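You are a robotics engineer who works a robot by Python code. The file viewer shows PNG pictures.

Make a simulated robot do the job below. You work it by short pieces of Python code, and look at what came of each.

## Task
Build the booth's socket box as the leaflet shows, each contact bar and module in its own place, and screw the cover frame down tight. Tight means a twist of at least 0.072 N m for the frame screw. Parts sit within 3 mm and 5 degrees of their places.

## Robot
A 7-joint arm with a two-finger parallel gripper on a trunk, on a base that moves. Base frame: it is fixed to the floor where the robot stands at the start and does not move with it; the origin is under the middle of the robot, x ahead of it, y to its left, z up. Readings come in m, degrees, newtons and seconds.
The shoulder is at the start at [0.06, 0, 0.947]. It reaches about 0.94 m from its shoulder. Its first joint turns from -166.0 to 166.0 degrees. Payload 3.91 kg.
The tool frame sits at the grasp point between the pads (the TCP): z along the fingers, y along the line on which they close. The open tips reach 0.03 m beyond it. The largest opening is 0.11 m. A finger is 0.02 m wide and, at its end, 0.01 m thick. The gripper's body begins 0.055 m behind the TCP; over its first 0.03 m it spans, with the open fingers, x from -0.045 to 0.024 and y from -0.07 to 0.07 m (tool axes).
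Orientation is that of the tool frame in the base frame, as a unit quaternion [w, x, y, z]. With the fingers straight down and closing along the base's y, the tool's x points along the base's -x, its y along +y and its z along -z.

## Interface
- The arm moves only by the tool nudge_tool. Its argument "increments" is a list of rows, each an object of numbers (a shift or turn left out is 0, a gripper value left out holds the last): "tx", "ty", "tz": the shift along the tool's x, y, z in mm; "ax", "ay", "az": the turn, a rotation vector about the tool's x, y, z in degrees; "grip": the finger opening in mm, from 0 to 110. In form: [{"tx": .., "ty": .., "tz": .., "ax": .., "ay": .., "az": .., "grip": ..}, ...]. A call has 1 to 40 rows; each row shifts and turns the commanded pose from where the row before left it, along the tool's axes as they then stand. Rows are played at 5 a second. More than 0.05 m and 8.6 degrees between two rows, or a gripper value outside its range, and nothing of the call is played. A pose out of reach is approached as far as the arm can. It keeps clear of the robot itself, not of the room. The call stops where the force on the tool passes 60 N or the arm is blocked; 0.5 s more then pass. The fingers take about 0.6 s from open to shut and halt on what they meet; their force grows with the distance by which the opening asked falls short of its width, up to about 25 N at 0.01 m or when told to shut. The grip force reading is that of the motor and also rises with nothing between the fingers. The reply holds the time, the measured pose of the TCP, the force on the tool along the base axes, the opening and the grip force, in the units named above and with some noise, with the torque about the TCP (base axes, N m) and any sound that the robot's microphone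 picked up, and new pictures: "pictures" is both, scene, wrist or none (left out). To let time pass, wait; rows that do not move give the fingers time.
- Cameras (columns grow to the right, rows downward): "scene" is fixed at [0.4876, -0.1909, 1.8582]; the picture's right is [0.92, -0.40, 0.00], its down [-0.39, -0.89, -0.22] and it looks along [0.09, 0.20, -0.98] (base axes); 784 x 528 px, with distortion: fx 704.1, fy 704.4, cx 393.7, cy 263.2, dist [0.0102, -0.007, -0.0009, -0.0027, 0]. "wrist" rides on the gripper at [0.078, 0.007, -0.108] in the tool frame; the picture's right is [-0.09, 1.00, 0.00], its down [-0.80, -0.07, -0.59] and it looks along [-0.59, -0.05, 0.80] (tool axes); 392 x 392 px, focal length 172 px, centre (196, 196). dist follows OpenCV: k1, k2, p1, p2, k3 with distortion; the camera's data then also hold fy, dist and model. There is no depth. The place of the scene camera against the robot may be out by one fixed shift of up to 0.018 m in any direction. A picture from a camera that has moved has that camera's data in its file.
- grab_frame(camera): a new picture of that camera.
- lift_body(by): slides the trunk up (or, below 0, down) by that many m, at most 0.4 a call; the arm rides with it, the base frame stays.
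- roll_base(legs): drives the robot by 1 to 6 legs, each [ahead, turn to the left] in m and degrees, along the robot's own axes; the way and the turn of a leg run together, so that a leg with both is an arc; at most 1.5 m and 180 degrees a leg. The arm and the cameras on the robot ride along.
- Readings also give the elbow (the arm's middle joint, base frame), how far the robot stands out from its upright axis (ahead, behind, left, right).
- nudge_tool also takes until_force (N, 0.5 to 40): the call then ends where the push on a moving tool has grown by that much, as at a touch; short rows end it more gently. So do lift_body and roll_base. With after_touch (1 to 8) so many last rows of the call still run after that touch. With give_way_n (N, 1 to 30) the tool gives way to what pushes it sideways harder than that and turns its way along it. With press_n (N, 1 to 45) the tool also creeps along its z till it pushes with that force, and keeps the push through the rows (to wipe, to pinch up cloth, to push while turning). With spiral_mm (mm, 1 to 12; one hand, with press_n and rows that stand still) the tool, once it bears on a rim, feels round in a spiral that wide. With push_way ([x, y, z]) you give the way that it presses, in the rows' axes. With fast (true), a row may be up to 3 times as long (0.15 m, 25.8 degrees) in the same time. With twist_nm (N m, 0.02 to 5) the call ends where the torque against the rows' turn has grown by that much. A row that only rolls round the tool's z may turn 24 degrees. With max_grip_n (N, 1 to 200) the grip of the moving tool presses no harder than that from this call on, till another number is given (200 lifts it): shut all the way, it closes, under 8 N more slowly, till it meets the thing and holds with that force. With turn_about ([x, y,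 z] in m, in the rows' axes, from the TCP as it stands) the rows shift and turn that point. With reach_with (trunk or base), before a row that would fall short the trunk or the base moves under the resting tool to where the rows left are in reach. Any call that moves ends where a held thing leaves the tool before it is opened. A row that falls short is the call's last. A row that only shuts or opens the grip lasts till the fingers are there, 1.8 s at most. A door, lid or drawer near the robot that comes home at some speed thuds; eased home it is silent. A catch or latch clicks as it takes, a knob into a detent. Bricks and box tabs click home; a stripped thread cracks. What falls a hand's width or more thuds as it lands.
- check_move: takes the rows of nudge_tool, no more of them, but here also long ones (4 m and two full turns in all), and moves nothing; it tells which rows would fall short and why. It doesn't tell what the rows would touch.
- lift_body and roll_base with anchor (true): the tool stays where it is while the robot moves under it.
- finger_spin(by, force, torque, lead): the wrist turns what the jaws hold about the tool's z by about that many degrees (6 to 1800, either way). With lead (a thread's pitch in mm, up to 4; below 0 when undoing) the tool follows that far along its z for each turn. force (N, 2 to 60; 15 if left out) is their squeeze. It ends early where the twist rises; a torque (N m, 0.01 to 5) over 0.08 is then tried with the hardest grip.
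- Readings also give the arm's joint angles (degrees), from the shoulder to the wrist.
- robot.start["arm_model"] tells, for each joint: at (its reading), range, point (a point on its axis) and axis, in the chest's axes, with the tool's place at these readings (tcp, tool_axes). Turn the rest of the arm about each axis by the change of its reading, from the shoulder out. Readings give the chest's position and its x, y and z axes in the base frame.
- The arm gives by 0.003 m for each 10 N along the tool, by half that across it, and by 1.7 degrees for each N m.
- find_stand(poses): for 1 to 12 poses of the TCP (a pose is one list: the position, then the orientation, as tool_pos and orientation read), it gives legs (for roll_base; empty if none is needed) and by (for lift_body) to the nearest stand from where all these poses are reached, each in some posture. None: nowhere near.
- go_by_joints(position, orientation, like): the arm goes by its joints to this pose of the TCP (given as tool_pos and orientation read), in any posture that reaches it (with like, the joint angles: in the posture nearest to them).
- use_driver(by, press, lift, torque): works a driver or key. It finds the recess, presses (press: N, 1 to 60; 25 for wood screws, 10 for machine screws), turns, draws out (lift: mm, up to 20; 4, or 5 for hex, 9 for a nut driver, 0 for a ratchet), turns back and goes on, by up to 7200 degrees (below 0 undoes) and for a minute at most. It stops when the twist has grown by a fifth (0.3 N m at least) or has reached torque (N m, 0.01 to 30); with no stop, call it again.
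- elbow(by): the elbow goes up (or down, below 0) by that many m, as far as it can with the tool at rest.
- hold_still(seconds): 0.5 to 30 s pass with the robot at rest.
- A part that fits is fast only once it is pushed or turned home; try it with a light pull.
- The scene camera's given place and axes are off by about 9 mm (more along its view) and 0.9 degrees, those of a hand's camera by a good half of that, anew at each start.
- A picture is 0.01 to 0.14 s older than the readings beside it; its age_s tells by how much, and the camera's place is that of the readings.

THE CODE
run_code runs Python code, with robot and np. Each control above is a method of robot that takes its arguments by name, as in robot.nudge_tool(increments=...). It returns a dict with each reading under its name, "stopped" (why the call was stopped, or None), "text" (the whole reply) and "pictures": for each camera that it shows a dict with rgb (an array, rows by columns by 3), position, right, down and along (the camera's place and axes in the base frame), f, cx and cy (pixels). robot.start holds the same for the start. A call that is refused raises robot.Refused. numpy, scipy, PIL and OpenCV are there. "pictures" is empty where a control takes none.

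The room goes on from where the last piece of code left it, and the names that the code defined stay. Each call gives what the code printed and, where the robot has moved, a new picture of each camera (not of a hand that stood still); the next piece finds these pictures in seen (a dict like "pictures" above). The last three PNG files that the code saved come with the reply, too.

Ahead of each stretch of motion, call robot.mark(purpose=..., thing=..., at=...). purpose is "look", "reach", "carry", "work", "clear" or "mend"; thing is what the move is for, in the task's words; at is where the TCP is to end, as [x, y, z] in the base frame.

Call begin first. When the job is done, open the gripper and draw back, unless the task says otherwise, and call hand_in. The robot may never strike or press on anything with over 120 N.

Request:
begin()

```text
The code runs in /workdir/runs/start0.
t: 0.0
tool_pos: [0.4062, -0.0712, 1.1691]
orientation: [0.001, 0.0, 1.0, 0.0]
ft_force: [-0.1, 0.0, -0.7]
wrist_torque: [-0.01, 0.03, 0.03]
gripper_width: 0.11
grip_force: 0.0
joint angles: [1.4, -5.2, -9.3, 94.1, -0.8, 91.1, -10.7]
elbow: [0.0602, -0.0073, 1.3272]
trunk travel left (down, up): [-0.392, 0.218]
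robot x, y, heading: [0.0018, 0.0009, -0.0]
stands out: [0.451, 0.25, 0.258, 0.258]
chest position: [-0.0009, 0.0002, 0.9463]
chest axes: [[1.0, 0.0, 0.0], [0.0, 1.0, -0.0001], [0.0, 0.0001, 1.0]]
at 0 s; pictures: scene, wrist
```

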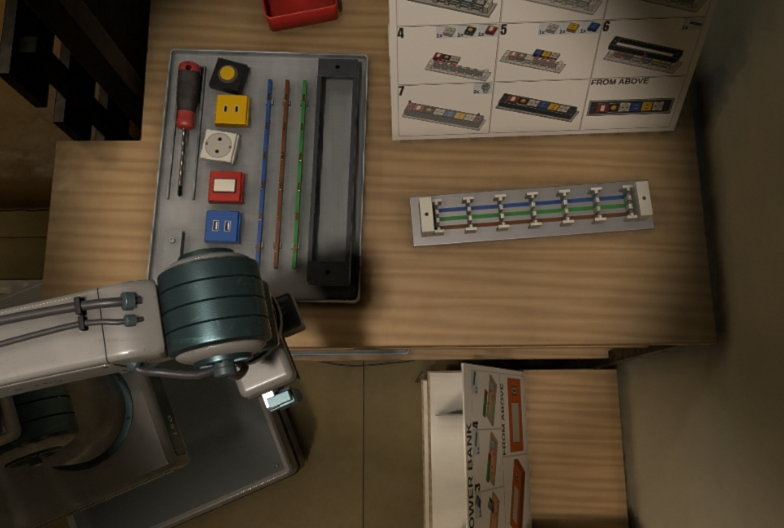

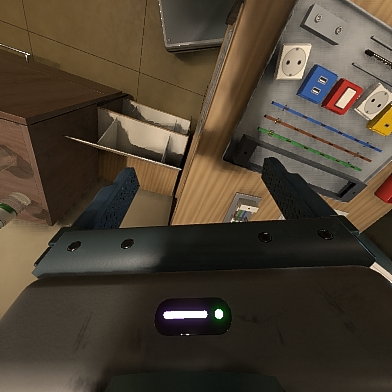

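```python
from PIL import Image
import cv2, json
s=robot.start
print({k:v for k,v in s.items() if k not in('pictures',)})
for c,p in s['pictures'].items():
    print(c,{k:(v if k!='rgb' else v.shape) for k,v in p.items()})
sc=s['pictures']['scene']['rgb']
def crop(img,x0,y0,x1,y1,k,name):
    a=np.asarray(img)[y0:y1,x0:x1]
    a=cv2.resize(a,None,fx=k,fy=k,interpolation=cv2.INTER_CUBIC)
    Image.fromarray(np.clip(a,0,255).astype(np.uint8)).save(name)
crop(sc,380,0,720,150,4,'a.png')
crop(sc,140,40,380,310,4,'b.png')
crop(sc,400,165,670,260,5,'c.png')
```

```text
{'stopped': None, 'text': 't: 0.0\ntool_pos: [0.4062, -0.0712, 1.1691]\norientation: [0.001, 0.0, 1.0, 0.0]\nft_force: [-0.1, 0.0, -0.7]\nwrist_torque: [-0.01, 0.03, 0.03]\ngripper_width: 0.11\ngrip_force: 0.0\njoint angles: [1.4, -5.2, -9.3, 94.1, -0.8, 91.1, -10.7]\nelbow: [0.0602, -0.0073, 1.3272]\ntrunk travel left (down, up): [-0.392, 0.218]\nrobot x, y, heading: [0.0018, 0.0009, -0.0]\nstands out: [0.451, 0.25, 0.258, 0.258]\nchest position: [-0.0009, 0.0002, 0.9463]\nchest axes: [[1.0, 0.0, 0.0], [0.0, 1.0, -0.0001], [0.0, 0.0001, 1.0]]', 't': 0.0, 'tool_pos': [0.4062, -0.0712, 1.1691], 'orientation': [0.001, 0.0, 1.0, 0.0], 'ft_force': [-0.1, 0.0, -0.7], 'wrist_torque': [-0.01, 0.03, 0.03], 'gripper_width': 0.11, 'grip_force': 0.0, 'joint angles': [1.4, -5.2, -9.3, 94.1, -0.8, 91.1, -10.7], 'elbow': [0.0602, -0.0073, 1.3272], 'trunk travel left (down, up)': [-0.392, 0.218], 'robot x, y, heading': [0.0018, 0.0009, -0.0], 'stands out': [0.451, 0.25, 0.258, 0.258], 'chest position': [-0.0009, 0.0002, 0.9463], 'chest axes': [[1.0, 0.0, 0.0], [0.0, 1.0, -0.0001], [0.0, 0.0001, 1.0]], 'arm_model': {'at': [1.4, -5.22, -9.32, 94.08, -0.84, 91.07, -10.69], 'range': [[-164.0, 164.0], [-84.0, 118.0], [-147.0, 147.0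], [2.0, 147.0], [-164.0, 164.0], [-115.0, 115.0], [-172.0, 172.0]], 'point': [[0.06, 0.0, -0.1599], [0.06, -0.0001, 0.0001], [0.0496, 0.0002, 0.1136], [0.0624, -0.0063, 0.3819], [0.1716, -0.0275, 0.4218], [0.4054, -0.0716, 0.4262], [0.4054, -0.0716, 0.3562]], 'axis': [[0.0, 0.0001, -1.0], [0.0243, 0.9997, 0.0001], [-0.091, 0.0022, 0.9958], [0.1853, 0.9826, 0.0148], [0.9825, -0.1855, 0.0187], [0.1856, 0.9826, 0.0001], [0.0, 0.0001, -1.0]], 'slides': [False, False, False, False, False, False, False], 'tcp': [0.4054, -0.0716, 0.2212], 'tool_axes': [[-1.0, 0.0, 0.0], [0.0, 1.0, 0.0001], [0.0, 0.0001, -1.0]]}}
scene {'position': array([ 0.4876, -0.1909,  1.8582]), 'right': array([ 0.9166, -0.3998,  0.    ]), 'down': array([-0.39  , -0.8941, -0.2204]), 'along': array([ 0.0881,  0.202 , -0.9754]), 'f': 704.1, 'cx': 393.7, 'cy': 263.2, 'fy': 704.4, 'dist': array([ 0.0102, -0.007 , -0.0009, -0.0027,  0.    ]), 'model': 'radial', 'age_s': 0.026, 'rgb': (528, 784, 3)}
wrist {'position': array([ 0.3283, -0.064 ,  1.277 ]), 'right': array([0.0882, 0.9961, 0.    ]), 'down': array([ 0.8012, -0.071 ,  0.5942]), 'along': array([ 0.5919, -0.0524, -0.8044]), 'f': 171.6, 'cx': 196.0, 'cy': 196.0, 'age_s': 0.037, 'rgb': (392, 392, 3)}
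at 0 s; pictures: a.png, b.png, c.png
```

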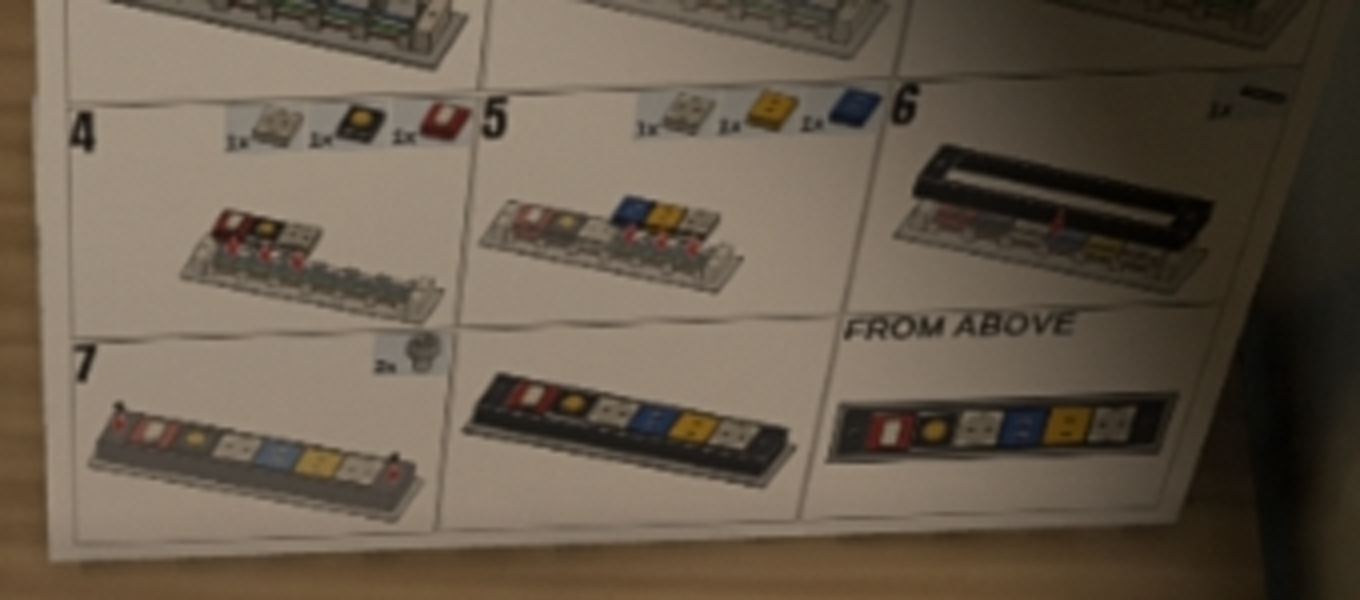

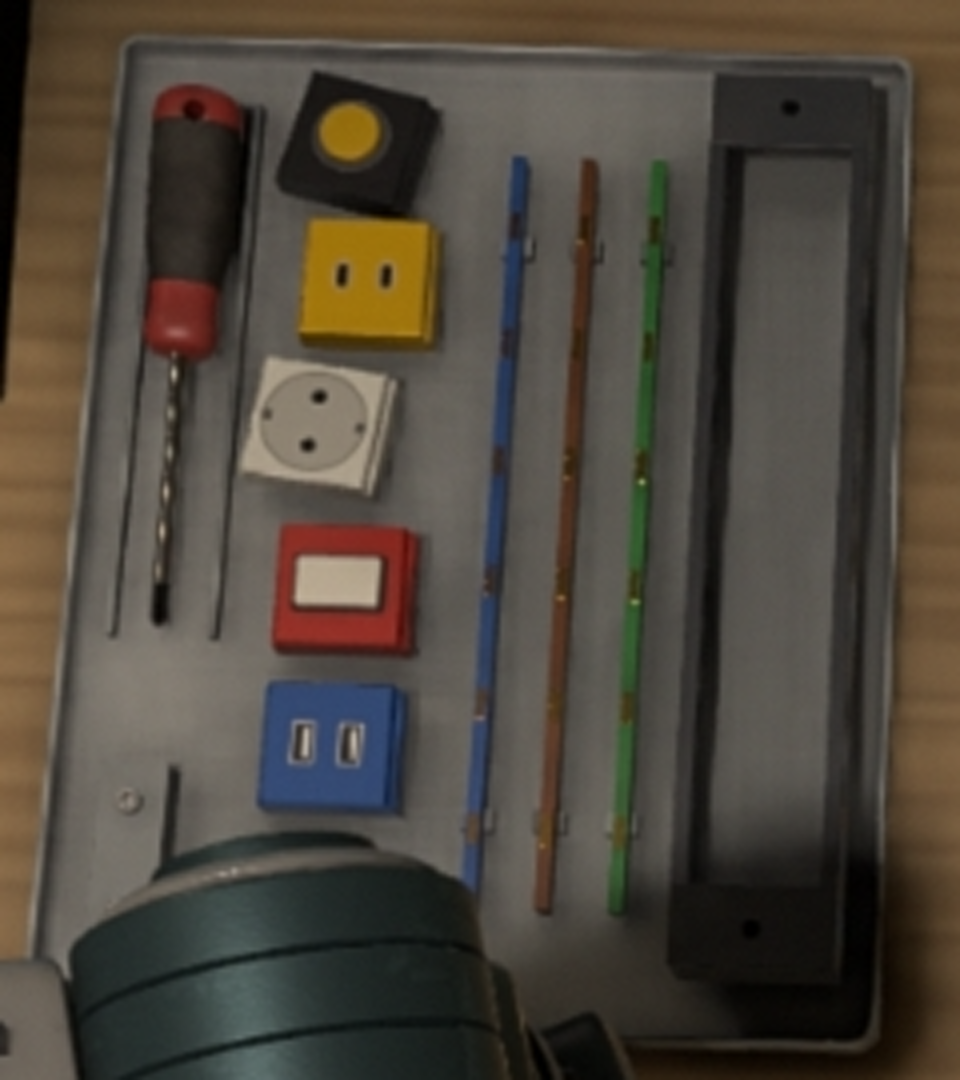

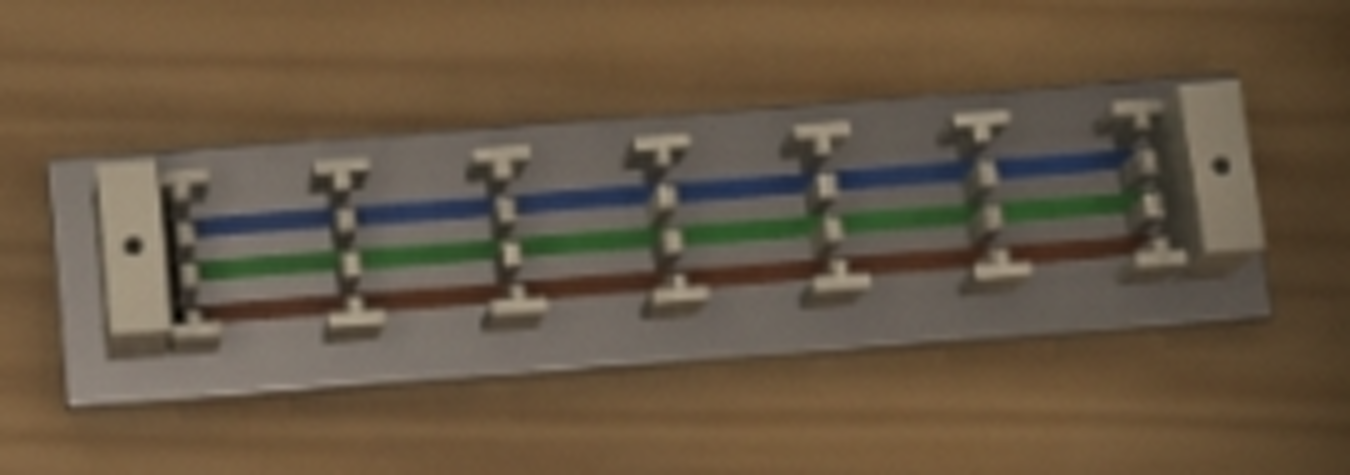

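```python
def avg(cam,n=12):
    ps=[robot.grab_frame(camera=cam) for _ in range(n)]
    ps=[p['pictures'][cam] if 'pictures' in p else p for p in ps]
    p=dict(ps[-1]); p['rgb']=np.mean([q['rgb'].astype(np.float32) for q in ps],0)
    return p
r=robot.grab_frame(camera='scene'); print(r.keys(), r['text'])
S0=avg('scene',16); W0=avg('wrist',16)
def gam(a,g=0.7): return 255*(np.clip(a,0,255)/255.)**g
crop(gam(S0['rgb']),380,0,720,150,4,'a.png')
crop(gam(W0['rgb'],0.8),200,0,392,230,5,'b.png')
crop(gam(S0['rgb']),0,0,784,528,2,'c.png')
print(robot.grab_frame(camera='scene')['text'])
```

```text
dict_keys(['stopped', 'text', 'taken', 'pictures']) taken
taken
at 0 s; pictures: a.png, b.png, c.png
```

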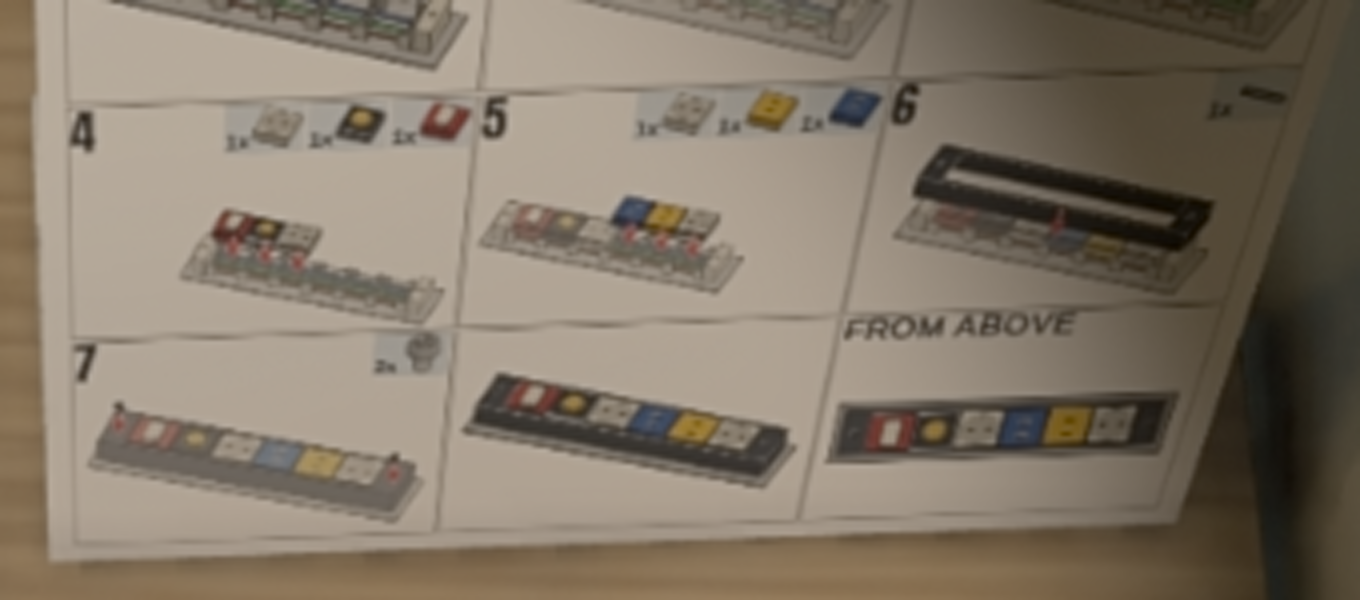

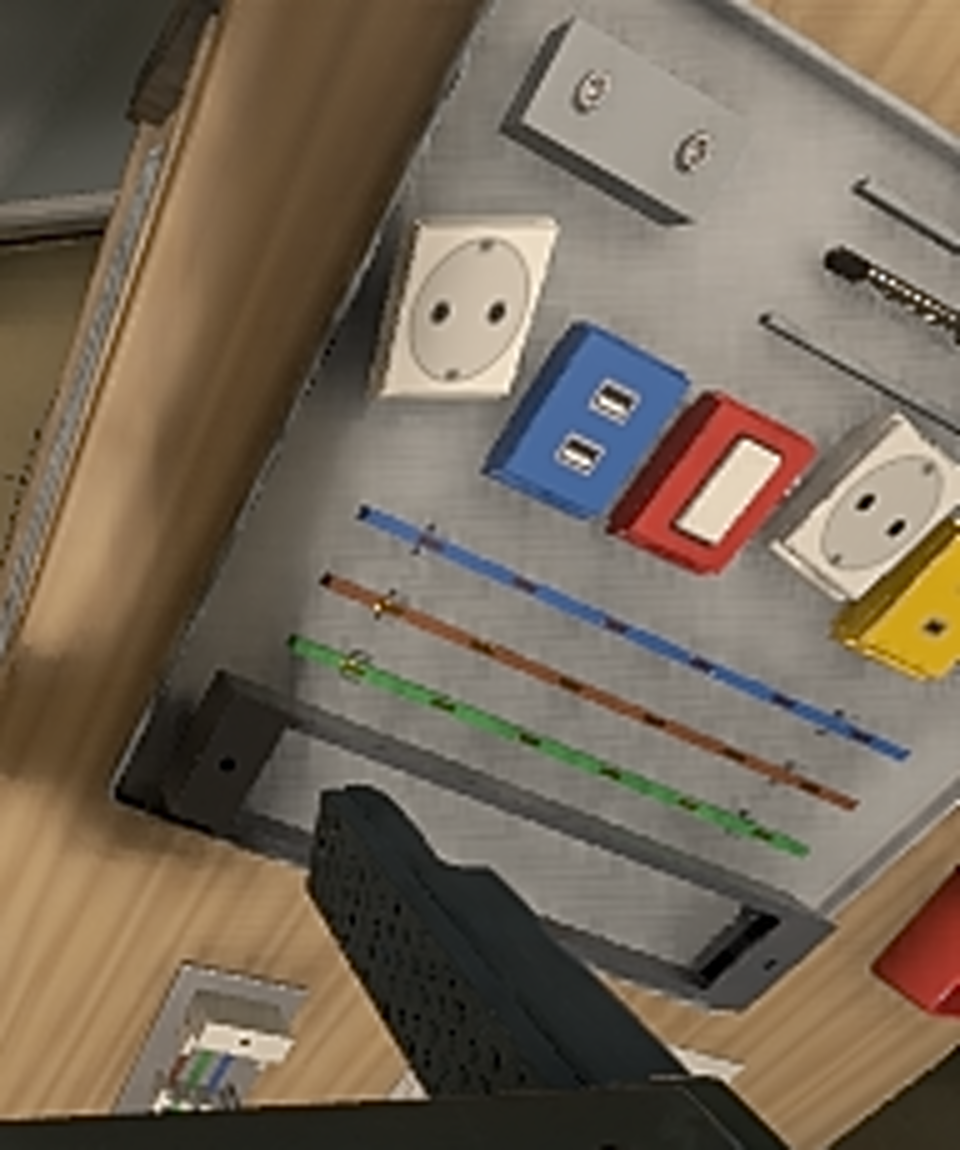

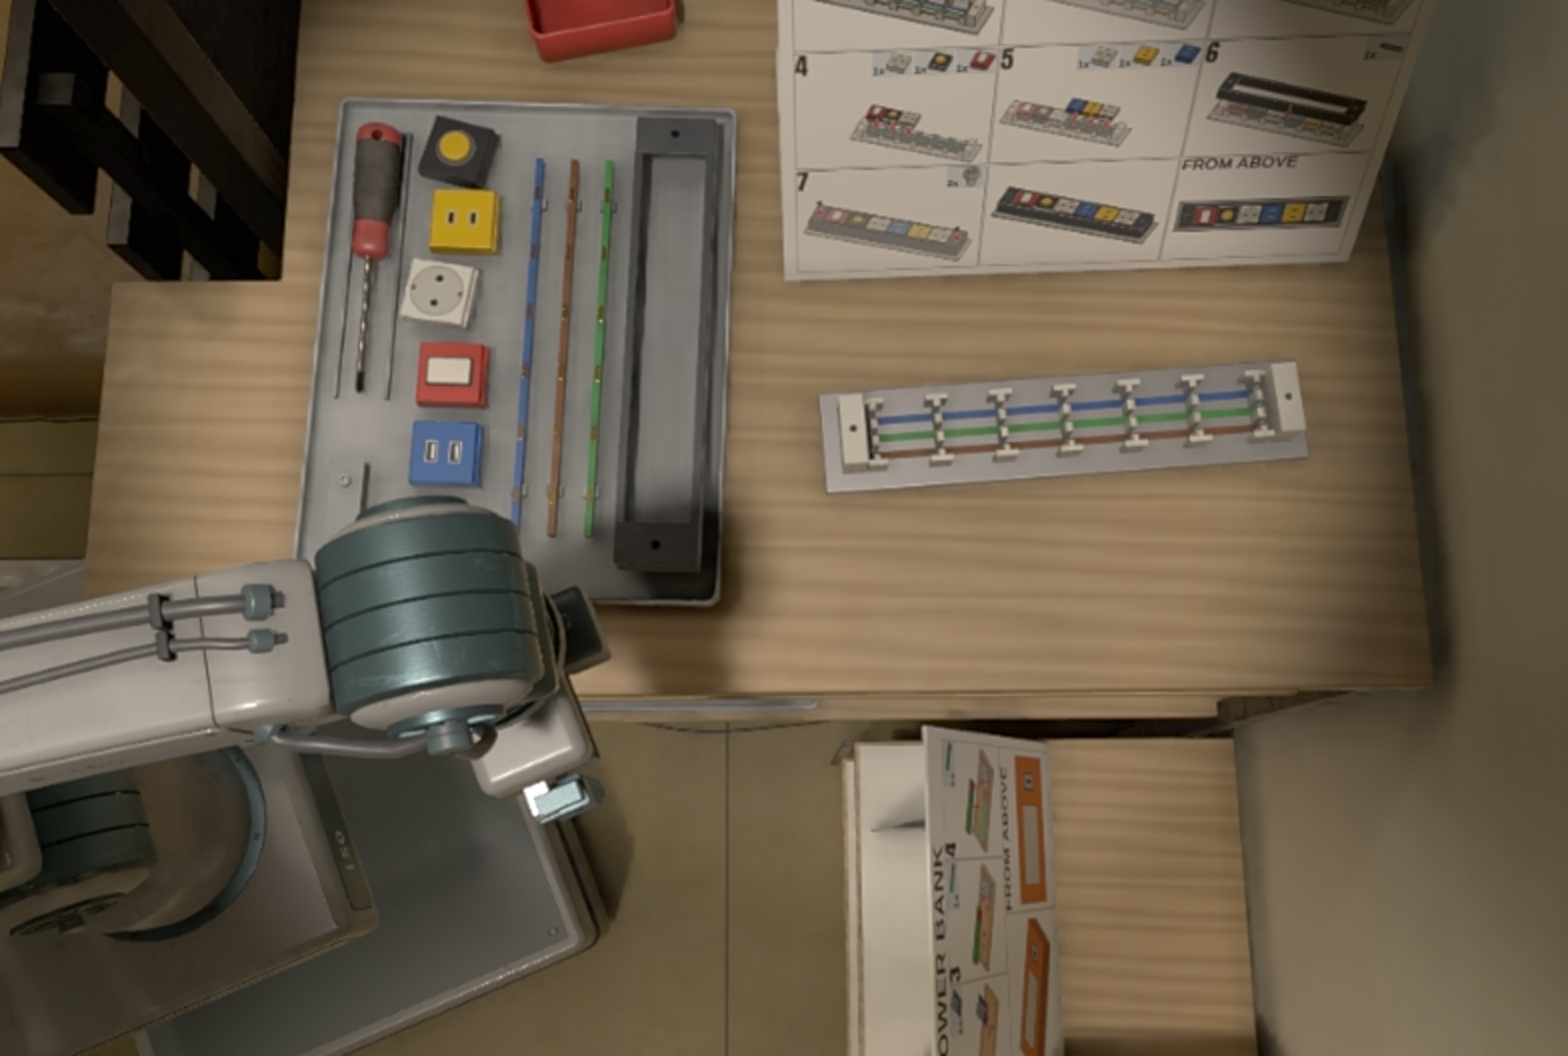

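```python
from scipy.spatial.transform import Rotation as Rot
from scipy.optimize import least_squares
np.set_printoptions(precision=4,suppress=True,linewidth=150)
def camR(p): return np.array([p['right'],p['down'],p['along']],float)
def ray(p,u,v):
    K=np.array([[p['f'],0,p['cx']],[0,p.get('fy',p['f']),p['cy']],[0,0,1.]])
    d=np.asarray(p.get('dist',np.zeros(5)),float)
    x,y=cv2.undistortPoints(np.array([[[u,v]]],float),K,d)[0,0]
    w=camR(p).T@np.array([x,y,1.]); return np.array(p['position'],float),w/np.linalg.norm(w)
def proj(p,X):
    X=np.atleast_2d(X).astype(float)
    c=(X-p['position'])@camR(p).T
    x=c[:,0]/c[:,2];y=c[:,1]/c[:,2]
    k1,k2,p1,p2,k3=p.get('dist',np.zeros(5)); r2=x*x+y*y
    g=1+k1*r2+k2*r2*r2+k3*r2**3
    xd=x*g+2*p1*x*y+p2*(r2+2*x*x); yd=y*g+p1*(r2+2*y*y)+2*p2*x*y
    return np.c_[p['f']*xd+p['cx'],p.get('fy',p['f'])*yd+p['cy']]
def onz(p,u,v,z):
    o,d=ray(p,u,v); return o+d*(z-o[2])/d[2]
def tri(*obs):
    A=np.zeros((3,3));b=np.zeros(3);rs=[]
    for p,u,v in obs:
        o,d=ray(p,u,v);M=np.eye(3)-np.outer(d,d);A+=M;b+=M@o;rs.append((o,M))
    X=np.linalg.solve(A,b); return X,[round(1000*np.linalg.norm(M@(X-o)),1) for o,M in rs]
def c2(x0,y0,k,u,v): return (x0+(u+.5)/k-.5,y0+(v+.5)/k-.5)
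sb=lambda u,v:c2(140,40,4,u,v); wb=lambda u,v:c2(200,0,5,u,v); scb=lambda u,v:c2(400,165,5,u,v)
pairs={'screw':(sb(127,800),wb(695,150)),'fhole1':(sb(751,929),wb(228,764)),'fhole2':(sb(790,107),wb(770,965)),
'green0':(sb(617,912),wb(293,641)),'green1':(sb(660,162),wb(808,852)),'brown0':(sb(542,911),wb(326,579)),'brown1':(sb(590,160),wb(857,805)),'blue1':(sb(520,157),wb(908,756)),
'usb1':(sb(302,742),wb(613,402)),'usb2':(sb(350,744),wb(579,454)),'sock1':(sb(319,397),wb(897,527)),'sock2':(sb(308,445),wb(866,502)),'boxhole':(scb(133,245),wb(245,1042))}
for k,(a,b) in pairs.items(): print(k,*tri((S0,*a),(W0,*b)))
print(proj(S0,[W0['position'],s['tool_pos'],[0.405,-0.0716,1.372]]))
```

```text
screw [0.3003 0.1634 0.9026] [np.float64(2.6), np.float64(2.6)]
fhole1 [0.4847 0.0302 0.9157] [np.float64(0.8), np.float64(0.8)]
fhole2 [0.6121 0.3048 0.9256] [np.float64(2.8), np.float64(2.8)]
green0 [0.4435 0.062  0.885 ] [np.float64(0.9), np.float64(0.9)]
green1 [0.5621 0.3159 0.9031] [np.float64(3.5), np.float64(3.5)]
brown0 [0.4193 0.0729 0.8847] [np.float64(0.8), np.float64(0.8)]
brown1 [0.5385 0.3268 0.9031] [np.float64(3.7), np.float64(3.7)]
blue1 [0.5154 0.3377 0.9032] [np.float64(3.4), np.float64(3.4)]
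usb1 [0.365  0.1573 0.9075] [np.float64(2.1), np.float64(2.1)]
usb2 [0.3802 0.15   0.9078] [np.float64(2.2), np.float64(2.2)]
sock1 [0.4151 0.2729 0.9142] [np.float64(3.1), np.float64(3.1)]
sock2 [0.4053 0.2573 0.9139] [np.float64(2.9), np.float64(2.9)]
boxhole [0.6414 0.0501 0.923 ] [np.float64(0.9), np.float64(0.9)]
[[153.3033 356.8481]
 [268.3442 341.5599]
 [216.2907 310.1615]]
at 0 s; pictures: none, as the robot has not moved
```

```python
for n,(u,v,z) in {'edgeL':(300,347,.885),'edgeR':(715,343,.885),'edgeFarL':(56,141,.885),'L2':(43,295,.885),'boxL':(426.1,213.6,.915),'boxR':(643.8,197.7,.915),
 'leafL':(392,140,.885),'leafR':(674,131,.885),'tray1':(170,50,.895),'tray2':(367,55,.895),'tray3':(359,302,.895),'basecorner.2':(297,470,.2),'basecorner.3':(297,470,.3)}.items(): print(n,onz(S0,u,v,z))
crop(gam(W0['rgb'],0.7),0,0,392,260,4,'a.png')
m=s['arm_model']
print(m)
qd=[0,0,1,0]
for P in ([0.92,-0.06,0.95],[0.78,0,0.95],[0.6,0.3,0.95]):
    print(robot.find_stand(poses=[P+qd]))
```

```text
edgeL [ 0.4098 -0.0463  0.885 ]
edgeR [ 0.9379 -0.271   0.885 ]
edgeFarL [0.1954 0.3766 0.885 ]
L2 [0.109  0.1642 0.885 ]
boxL [0.6426 0.0514 0.915 ]
boxR [ 0.9325 -0.0498  0.915 ]
leafL [0.6477 0.1822 0.885 ]
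leafR [1.0363 0.0282 0.885 ]
tray1 [0.3986 0.4425 0.895 ]
tray2 [0.6661 0.3178 0.895 ]
tray3 [ 0.5085 -0.0227  0.895 ]
basecorner.2 [ 0.2456 -0.1997  0.2   ]
basecorner.3 [ 0.2602 -0.1992  0.3   ]
{'at': [1.4, -5.22, -9.32, 94.08, -0.84, 91.07, -10.69], 'range': [[-164.0, 164.0], [-84.0, 118.0], [-147.0, 147.0], [2.0, 147.0], [-164.0, 164.0], [-115.0, 115.0], [-172.0, 172.0]], 'point': [[0.06, 0.0, -0.1599], [0.06, -0.0001, 0.0001], [0.0496, 0.0002, 0.1136], [0.0624, -0.0063, 0.3819], [0.1716, -0.0275, 0.4218], [0.4054, -0.0716, 0.4262], [0.4054, -0.0716, 0.3562]], 'axis': [[0.0, 0.0001, -1.0], [0.0243, 0.9997, 0.0001], [-0.091, 0.0022, 0.9958], [0.1853, 0.9826, 0.0148], [0.9825, -0.1855, 0.0187], [0.1856, 0.9826, 0.0001], [0.0, 0.0001, -1.0]], 'slides': [False, False, False, False, False, False, False], 'tcp': [0.4054, -0.0716, 0.2212], 'tool_axes': [[-1.0, 0.0, 0.0], [0.0, 1.0, 0.0001], [0.0, 0.0001, -1.0]]}
{'stopped': None, 'text': 'legs: None\nby: None', 'legs': None, 'by': None, 'pictures': {}}
{'stopped': None, 'text': 'legs: [[0.0, -56.3], [0.2704, 0.0], [0.0, 41.3]]\nby: 0.2', 'legs': [[0.0, -56.3], [0.2704, 0.0], [0.0, 41.3]], 'by': 0.2, 'pictures': {}}
{'stopped': None, 'text': 'legs: []\nby: 0.2', 'legs': [], 'by': 0.2, 'pictures': {}}
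at 0 s; pictures: scene, wrist, a.png
```

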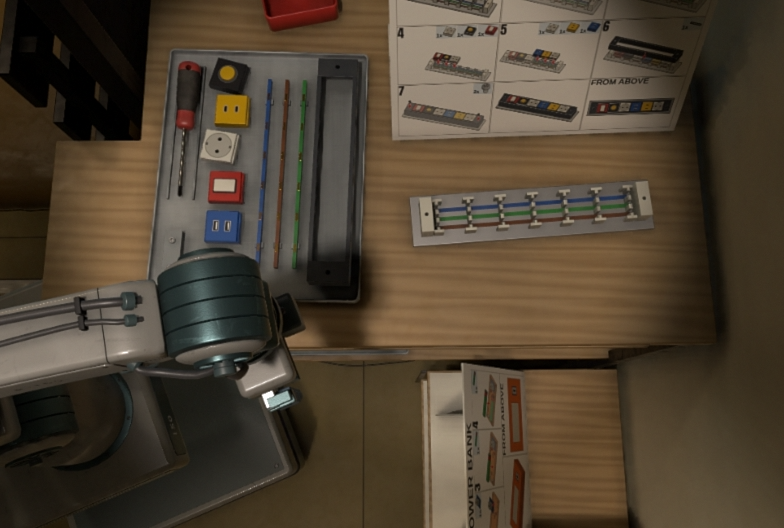

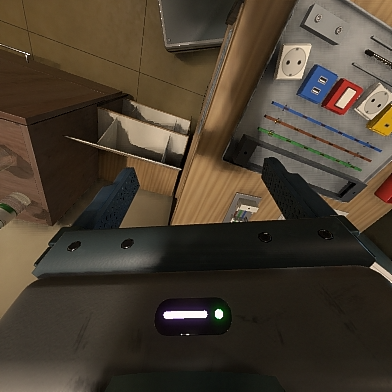

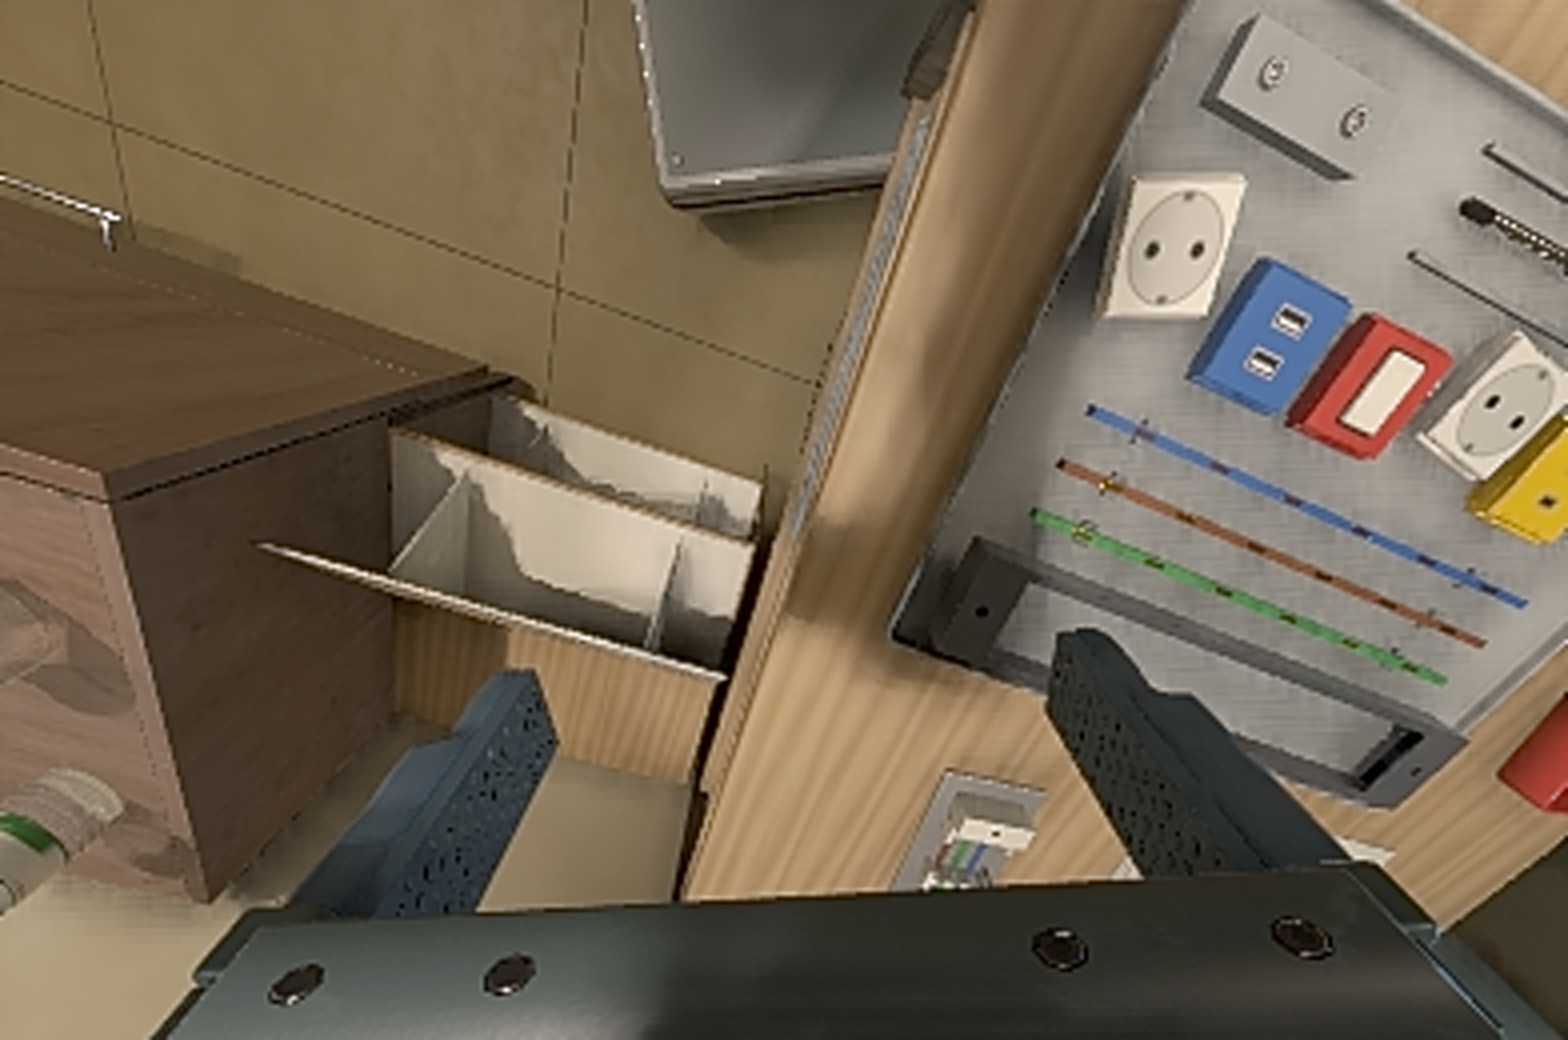

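```python
TA=np.radians(-23.05); U=np.array([np.cos(TA),np.sin(TA),0]); V=np.array([-np.sin(TA),np.cos(TA),0]); Z=np.array([0,0,1.])
uv=lambda X:np.array([X@U,X@V,X[2]])
wa=lambda u,v:c2(0,0,4,u,v); s2=lambda u,v:c2(0,0,2,u,v)
for k,(a,b) in {'shelf top corner':(s2(858,743),wa(755,545)),'shelf low corner':(s2(845,758),wa(763,485)),'leaf top':(s2(923,728),wa(725,678)),'base bolt':(s2(553,931),wa(677,159)),'handle end':(s2(817,705),wa(783,545))}.items():
    X,e=tri((S0,*a),(W0,*b)); print(k,X,uv(X),e)
for k,(p,a,z) in {'arc':(S0,s2(725,733),0),'arc1':(S0,s2(640,722),0),'arc2':(S0,s2(800,722),0),'cab foot':(W0,wa(530,392),0),'cab foot back':(W0,wa(395,715),0),'cabtop.8':(W0,wa(105,475),.8),'cabtop.9':(W0,wa(105,475),.9),'cabtop1':(W0,wa(105,475),1.0),'leg.8':(W0,wa(930,50),.8),'leg.5':(W0,wa(910,90),.5),'cabhandle':(W0,wa(115,215),.8)}.items():
    X=onz(p,*a,z); print(k,X,uv(X))
crop(gam(S0['rgb'],0.55),0,270,440,528,3,'a.png')
crop(gam(W0['rgb'],0.55),140,0,280,140,8,'b.png')
crop(gam(S0['rgb'],0.55),280,320,730,420,3,'c.png')
```

```text
shelf top corner [ 0.5944 -0.1261  0.4   ] [0.5964 0.1167 0.4   ] [np.float64(0.0), np.float64(0.0)]
shelf low corner [ 0.5944 -0.1234  0.0898] [0.5953 0.1192 0.0898] [np.float64(0.9), np.float64(0.9)]
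leaf top [ 0.6275 -0.1488  0.6911] [0.6356 0.1088 0.6911] [np.float64(0.6), np.float64(0.6)]
base bolt [ 0.2142 -0.1729  0.2574] [ 0.2648 -0.0752  0.2574] [np.float64(2.2), np.float64(2.2)]
handle end [ 0.564  -0.0851  0.513 ] [0.5523 0.1425 0.513 ] [np.float64(2.6), np.float64(2.6)]
arc [ 0.4695 -0.0267  0.    ] [0.4425 0.1592 0.    ]
arc1 [0.373  0.0311 0.    ] [0.3311 0.1746 0.    ]
arc2 [ 0.5652 -0.0529  0.    ] [0.5408 0.1726 0.    ]
cab foot [ 0.4396 -0.4906  0.    ] [ 0.5965 -0.2793  0.    ]
cab foot back [ 1.0062 -0.9668  0.    ] [ 1.3044 -0.4956  0.    ]
cabtop.8 [ 0.3914 -0.5119  0.8   ] [ 0.5606 -0.3178  0.8   ]
cabtop.9 [ 0.3782 -0.418   0.9   ] [ 0.5117 -0.2366  0.9   ]
cabtop1 [ 0.365  -0.3241  1.    ] [ 0.4627 -0.1554  1.    ]
leg.8 [0.2462 0.0132 0.8   ] [0.2214 0.1086 0.8   ]
leg.5 [0.2156 0.0466 0.5   ] [0.1802 0.1273 0.5   ]
cabhandle [ 0.2695 -0.4191  0.8   ] [ 0.412  -0.2801  0.8   ]
at 0 s; pictures: a.png, b.png, c.png
```

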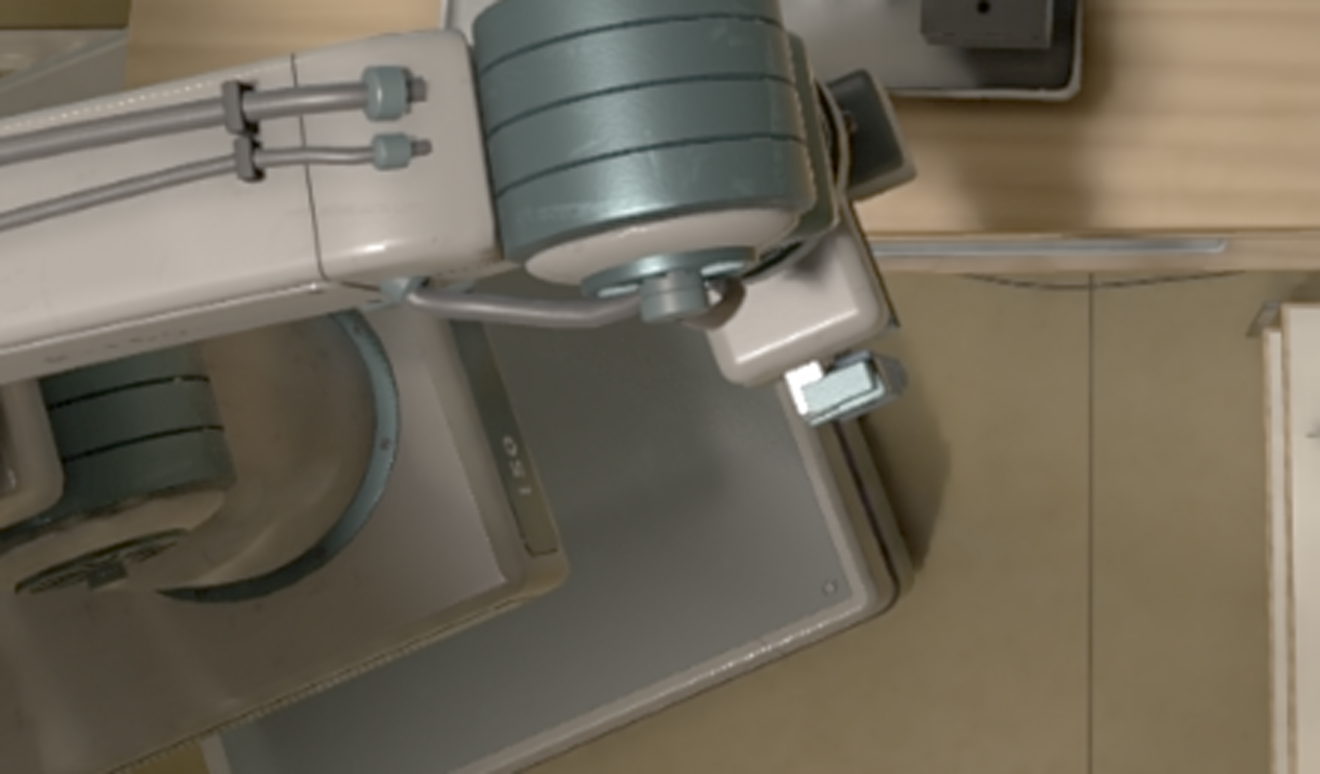

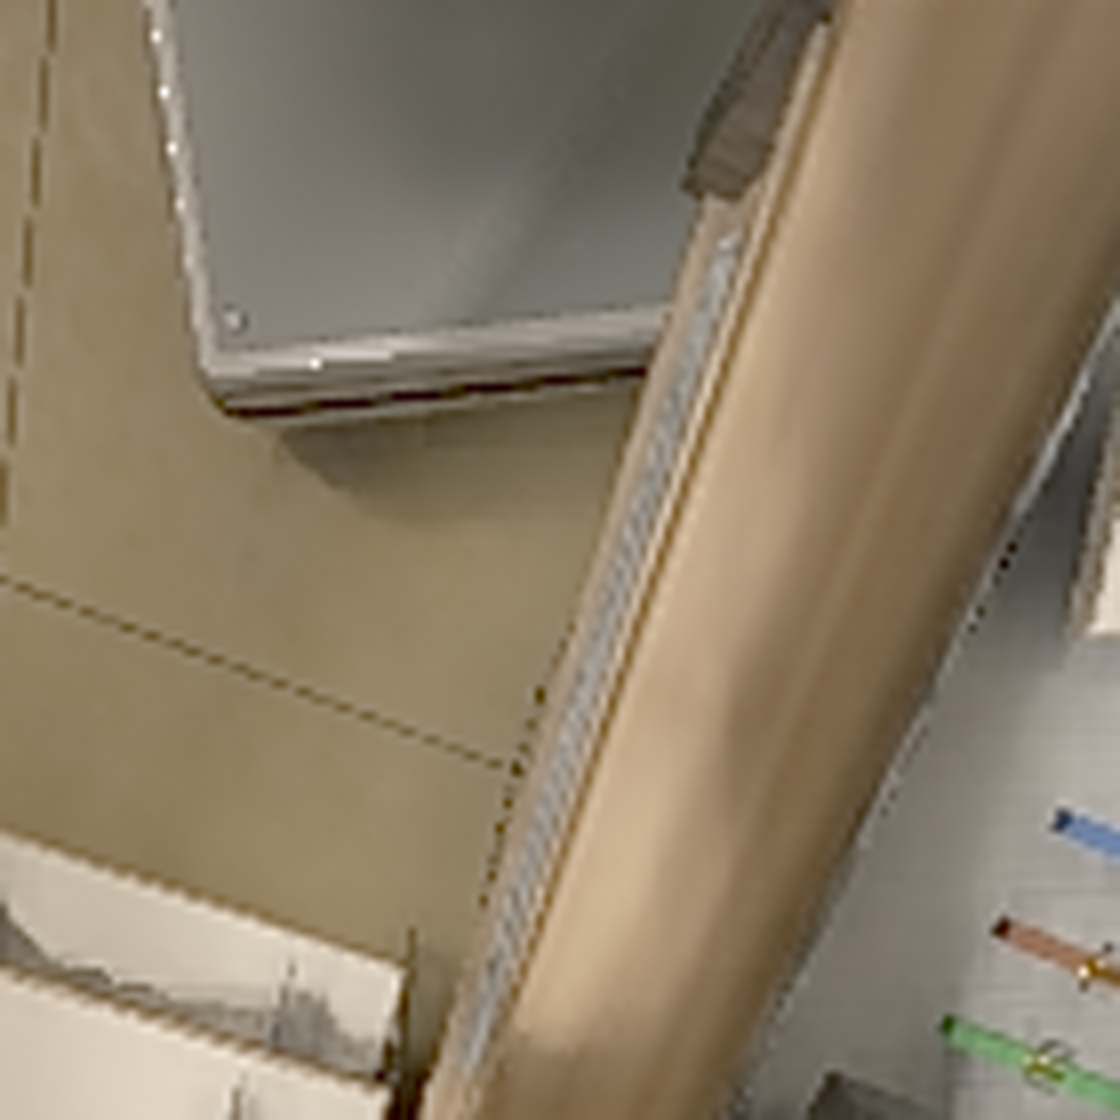

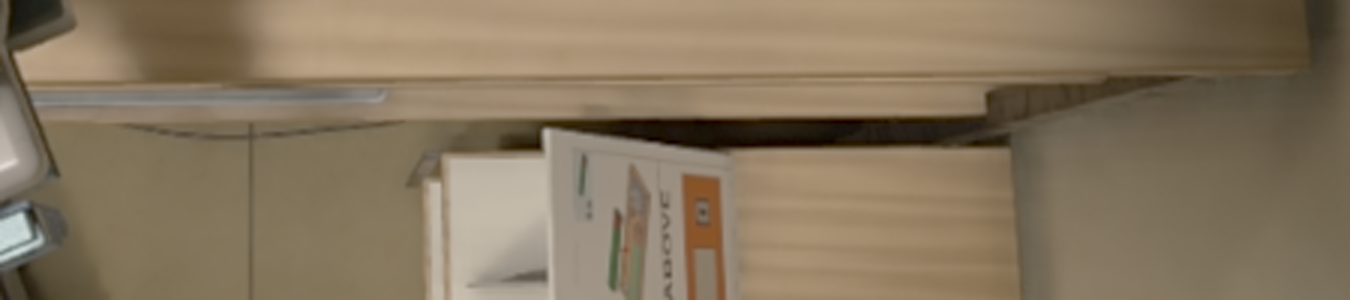

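```python
s3=lambda u,v:c2(0,270,3,u,v)
for k,a in {'ringfront':s3(398,440),'ringright':s3(215,602),'ringtop':s3(360,315),'topcorner':s3(505,585),'topfront':s3(410,325),'out corner':s3(568,578),'out front':s3(480,320),'rightside':s3(110,772)}.items():
    print(k,[onz(S0,*a,z)[:2] for z in (0.787,0.74,0.7,0.6,0.5)])
AM=s['arm_model']; Q0=np.array(AM['at']); RNG=np.array(AM['range']); PT=np.array(AM['point']); AX=np.array(AM['axis']); AX/=np.linalg.norm(AX,axis=1)[:,None]
def fk(q,allp=False):
    R=np.eye(3);t=np.zeros(3);ps=[]
    for i in range(7):
        ps.append(R@PT[i]+t)
        Ri=Rot.from_rotvec(AX[i]*np.radians(q[i]-Q0[i])).as_matrix()
        t=t+R@(PT[i]-Ri@PT[i]);R=R@Ri
    p=R@np.array(AM['tcp'])+t; RR=R@np.array(AM['tool_axes']).T
    return (p,RR,np.array(ps)) if allp else (p,RR)
print(fk(np.zeros(7),True))
for P in ([0.90,-0.05,0.95],[0.87,-0.03,0.95],[0.84,-0.02,0.95]):
    print(robot.find_stand(poses=[P+qd])['text'])
```

```text
ringfront [array([ 0.1367, -0.0277]), array([ 0.1213, -0.0206]), array([ 0.1082, -0.0145]), array([0.0754, 0.0007]), array([0.0427, 0.016 ])]
ringright [array([ 0.031 , -0.0653]), array([ 0.0109, -0.0598]), array([-0.0061, -0.0551]), array([-0.0487, -0.0434]), array([-0.0914, -0.0317])]
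ringtop [array([0.1392, 0.0379]), array([0.1239, 0.0479]), array([0.1109, 0.0564]), array([0.0784, 0.0778]), array([0.0458, 0.0992])]
topcorner [array([ 0.1619, -0.1141]), array([ 0.1476, -0.1107]), array([ 0.1354, -0.1079]), array([ 0.105 , -0.1007]), array([ 0.0746, -0.0935])]
topfront [array([0.1604, 0.0232]), array([0.146 , 0.0326]), array([0.1338, 0.0406]), array([0.1032, 0.0606]), array([0.0727, 0.0806])]
out corner [array([ 0.191 , -0.1233]), array([ 0.1779, -0.1203]), array([ 0.1669, -0.1178]), array([ 0.1392, -0.1115]), array([ 0.1115, -0.1051])]
out front [array([0.1931, 0.0116]), array([0.1801, 0.0205]), array([0.1691, 0.028 ]), array([0.1416, 0.0469]), array([0.1142, 0.0658])]
rightside [array([-0.0384, -0.12  ]), array([-0.0615, -0.1169]), array([-0.0811, -0.1143]), array([-0.1302, -0.1076]), array([-0.1793, -0.101 ])]
(array([ 0.06  , -0.0001,  0.935 ]), array([[ 1.    ,  0.0001,  0.    ],
       [-0.0001,  1.    , -0.0001],
       [-0.    ,  0.0001,  1.    ]]), array([[ 0.06  ,  0.    , -0.1599],
       [ 0.06  , -0.0001,  0.0001],
       [ 0.06  , -0.0001,  0.1141],
       [ 0.0978, -0.0001,  0.3801],
       [ 0.06  , -0.0001,  0.492 ],
       [ 0.06  , -0.0001,  0.73  ],
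       [ 0.06  , -0.0001,  0.8   ]]))
legs: [[0.0, -45.0], [0.3182, 0.0], [0.0, 105.0]]
by: 0.2
legs: [[0.0, -45.0], [0.3182, 0.0], [0.0, 105.0]]
by: 0.2
legs: [[0.0, -45.0], [0.3182, 0.0], [0.0, 105.0]]
by: 0.2
at 0 s; pictures: scene, wrist
```

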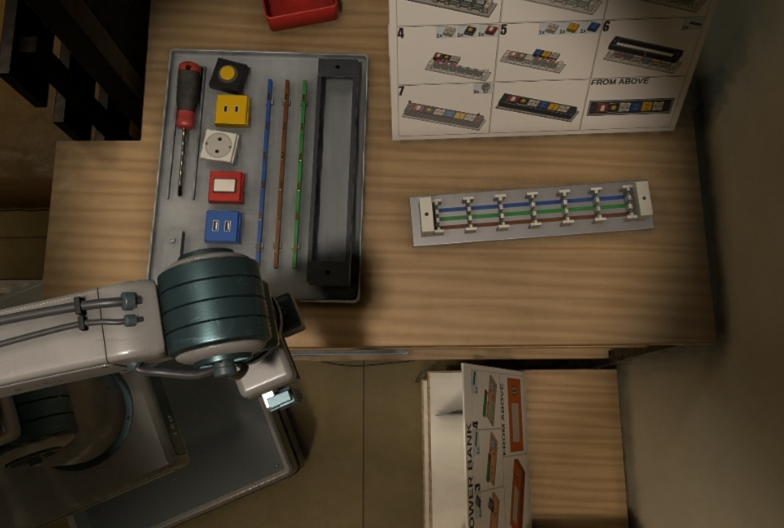

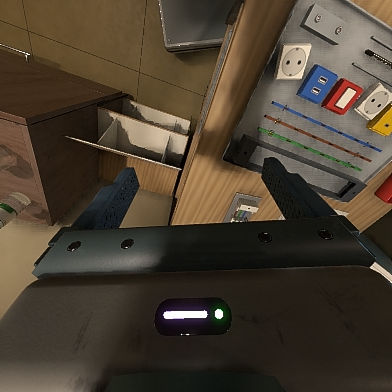

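```python
def onV(p,u,v,Vv):
    o,d=ray(p,u,v); return o+d*(Vv-o@V)/(d@V)
w8=lambda u,v:c2(140,0,8,u,v)
for a in [(683,185),(745,195),(700,115),(785,0),(830,15),(735,235),(465,1075)]: print(a,uv(onV(W0,*w8(*a),0.12)))
print('bottle',[uv(onz(W0,22,198,z)) for z in (1.0,1.1)])
def sim(legs,x=np.zeros(3),n=30):
    x=x.copy();out=[x.copy()]
    for d,a in legs:
        for i in range(n):
            h=x[2]+np.radians(a)/n/2; x+=[d/n*np.cos(h),d/n*np.sin(h),np.radians(a)/n]; out.append(x.copy())
    return np.array(out)
def clear(path):
    pts=np.array([[x,.115] for x in np.linspace(-.2,.16,30)]+[[.16,y] for y in np.linspace(-.115,.115,20)])
    bp=np.array([[.25,.21],[.25,-.21],[.1,.258],[.1,-.258]])
    m=[];mb=[];tl=[]
    for x,y,h in path:
        R=np.array([[np.cos(h),-np.sin(h)],[np.sin(h),np.cos(h)]])
        P=pts@R.T+[x,y]; u=P@U[:2];v=P@V[:2]
        m.append(np.hypot(np.maximum(.16-u,0),np.maximum(.105-v,0)).min())
        mb.append(.595-((bp@R.T+[x,y])@U[:2]).max()); T=R@[.406,-.071]+[x,y]; tl.append([T@U[:2],T@V[:2]])
    return m[0],min(m),min(mb),np.array(tl)[::10]
tgt=0.30*U-0.09*V
for l1 in ([-0.05,-25],[-0.06,-42],[-0.05,-35],[-0.07,-40]):
    f=lambda z:sim([l1,[z[0],z[1]]])[-1][:2]-tgt[:2]
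    z=least_squares(f,[.35,10]).x; P=sim([l1,z]); print(l1,z,np.degrees(P[-1,2]),clear(P)[:3])
print(clear(P)[3])
```

```text
(683, 185) [0.1867 0.12   0.5172]
(745, 195) [0.2293 0.12   0.7655]
(700, 115) [0.162  0.12   0.4934]
(785, 0) [0.1781 0.12   0.7032]
(830, 15) [0.2083 0.12   0.8237]
(735, 235) [0.2384 0.12   0.773 ]
(465, 1075) [0.4666 0.12   0.779 ]
bottle [array([ 0.6353, -0.2006,  1.    ]), array([ 0.5241, -0.103 ,  1.1   ])]
[-0.05, -25] [  0.3603 -22.2243] -47.224329127653135 (np.float64(0.028578902013748252), np.float64(0.008182210934286449), np.float64(-0.019073930069227196))
[-0.06, -42] [ 0.3697 10.3562] -31.643798104800837 (np.float64(0.028578902013748252), np.float64(0.028578902013748252), np.float64(0.016426920724229244))
[-0.05, -35] [ 0.3593 -3.5505] -38.55048528995149 (np.float64(0.028578902013748252), np.float64(0.028578902013748252), np.float64(-0.0020288203876199784))
[-0.07, -40] [0.3787 7.5231] -32.47691359685863 (np.float64(0.028578902013748252), np.float64(0.028578902013748252), np.float64(0.013980399421160805))
[[ 0.4014  0.0936]
 [ 0.3898 -0.008 ]
 [ 0.3551 -0.1043]
 [ 0.2992 -0.1899]
 [ 0.4285 -0.2078]
 [ 0.5585 -0.22  ]
 [ 0.6889 -0.2265]]
at 0 s; pictures: none, as the robot has not moved
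```

```python
f=lambda z:sim([[-0.06,z[2]],[z[0],z[1]]])[-1]-[tgt[0],tgt[1],np.radians(-22)]
z=least_squares(f,[.35,20,-45]).x; legs=[[-0.06,round(z[2],1)],[round(z[0],3),round(z[1],1)]]
P=sim(legs); print(legs,clear(P)[:3]); tl=clear(P)[3][-1]; end=tl[0]*U+tl[1]*V+1.169*Z
robot.mark(purpose='reach',thing='contact bar',at=[float(x) for x in end])
r=robot.roll_base(legs=[[float(a),float(b)] for a,b in legs]); print(r['text'])
```

```text
[[-0.06, np.float64(-53.5)], [np.float64(0.374), np.float64(31.5)]] (np.float64(0.028578902013748252), np.float64(0.022904301130604366), np.float64(0.04169508050254478))
t: 6.0
tool_pos: [0.2974, -0.2444, 1.169]
orientation: [0.001, 0.237, 0.971, -0.001]
ft_force: [-0.3, -0.4, -0.6]
wrist_torque: [0.0, 0.0, -0.01]
gripper_width: 0.11
grip_force: 0.1
joint angles: [1.4, -5.2, -9.3, 94.1, -0.8, 91.0, -10.7]
elbow: [0.0208, -0.0253, 1.3293]
trunk travel left (down, up): [-0.392, 0.218]
robot x, y, heading: [-0.0333, 0.0094, -27.6]
stands out: [0.451, 0.255, 0.258, 0.258]
chest position: [-0.0291, 0.0078, 0.9465]
chest axes: [[0.8874, -0.4611, 0.0], [0.4611, 0.8874, -0.0001], [0.0, 0.0, 1.0]]
stops so far: 1
stopped in leg 1: the robot was blocked (the scanner: something stands in the base's way); the commanded pose is now the measured one
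at 6 s; pictures: scene, wrist
```

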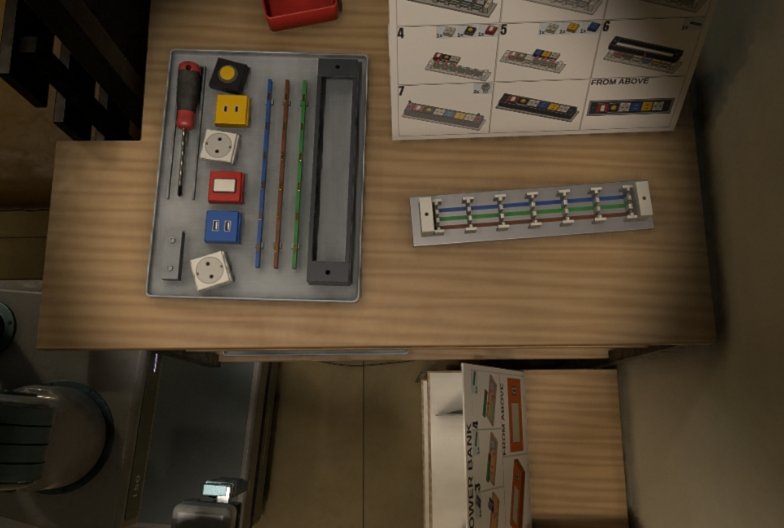

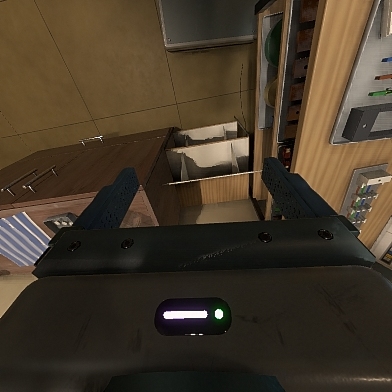

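```python
R1=r
S1=avg('scene',24); W1=avg('wrist',16)
crop(gam(S1['rgb'],0.45),0,0,330,528,3,'a.png')
crop(gam(W1['rgb'],0.6),130,0,392,230,5,'b.png')
```

```text
at 6 s; pictures: a.png, b.png
```

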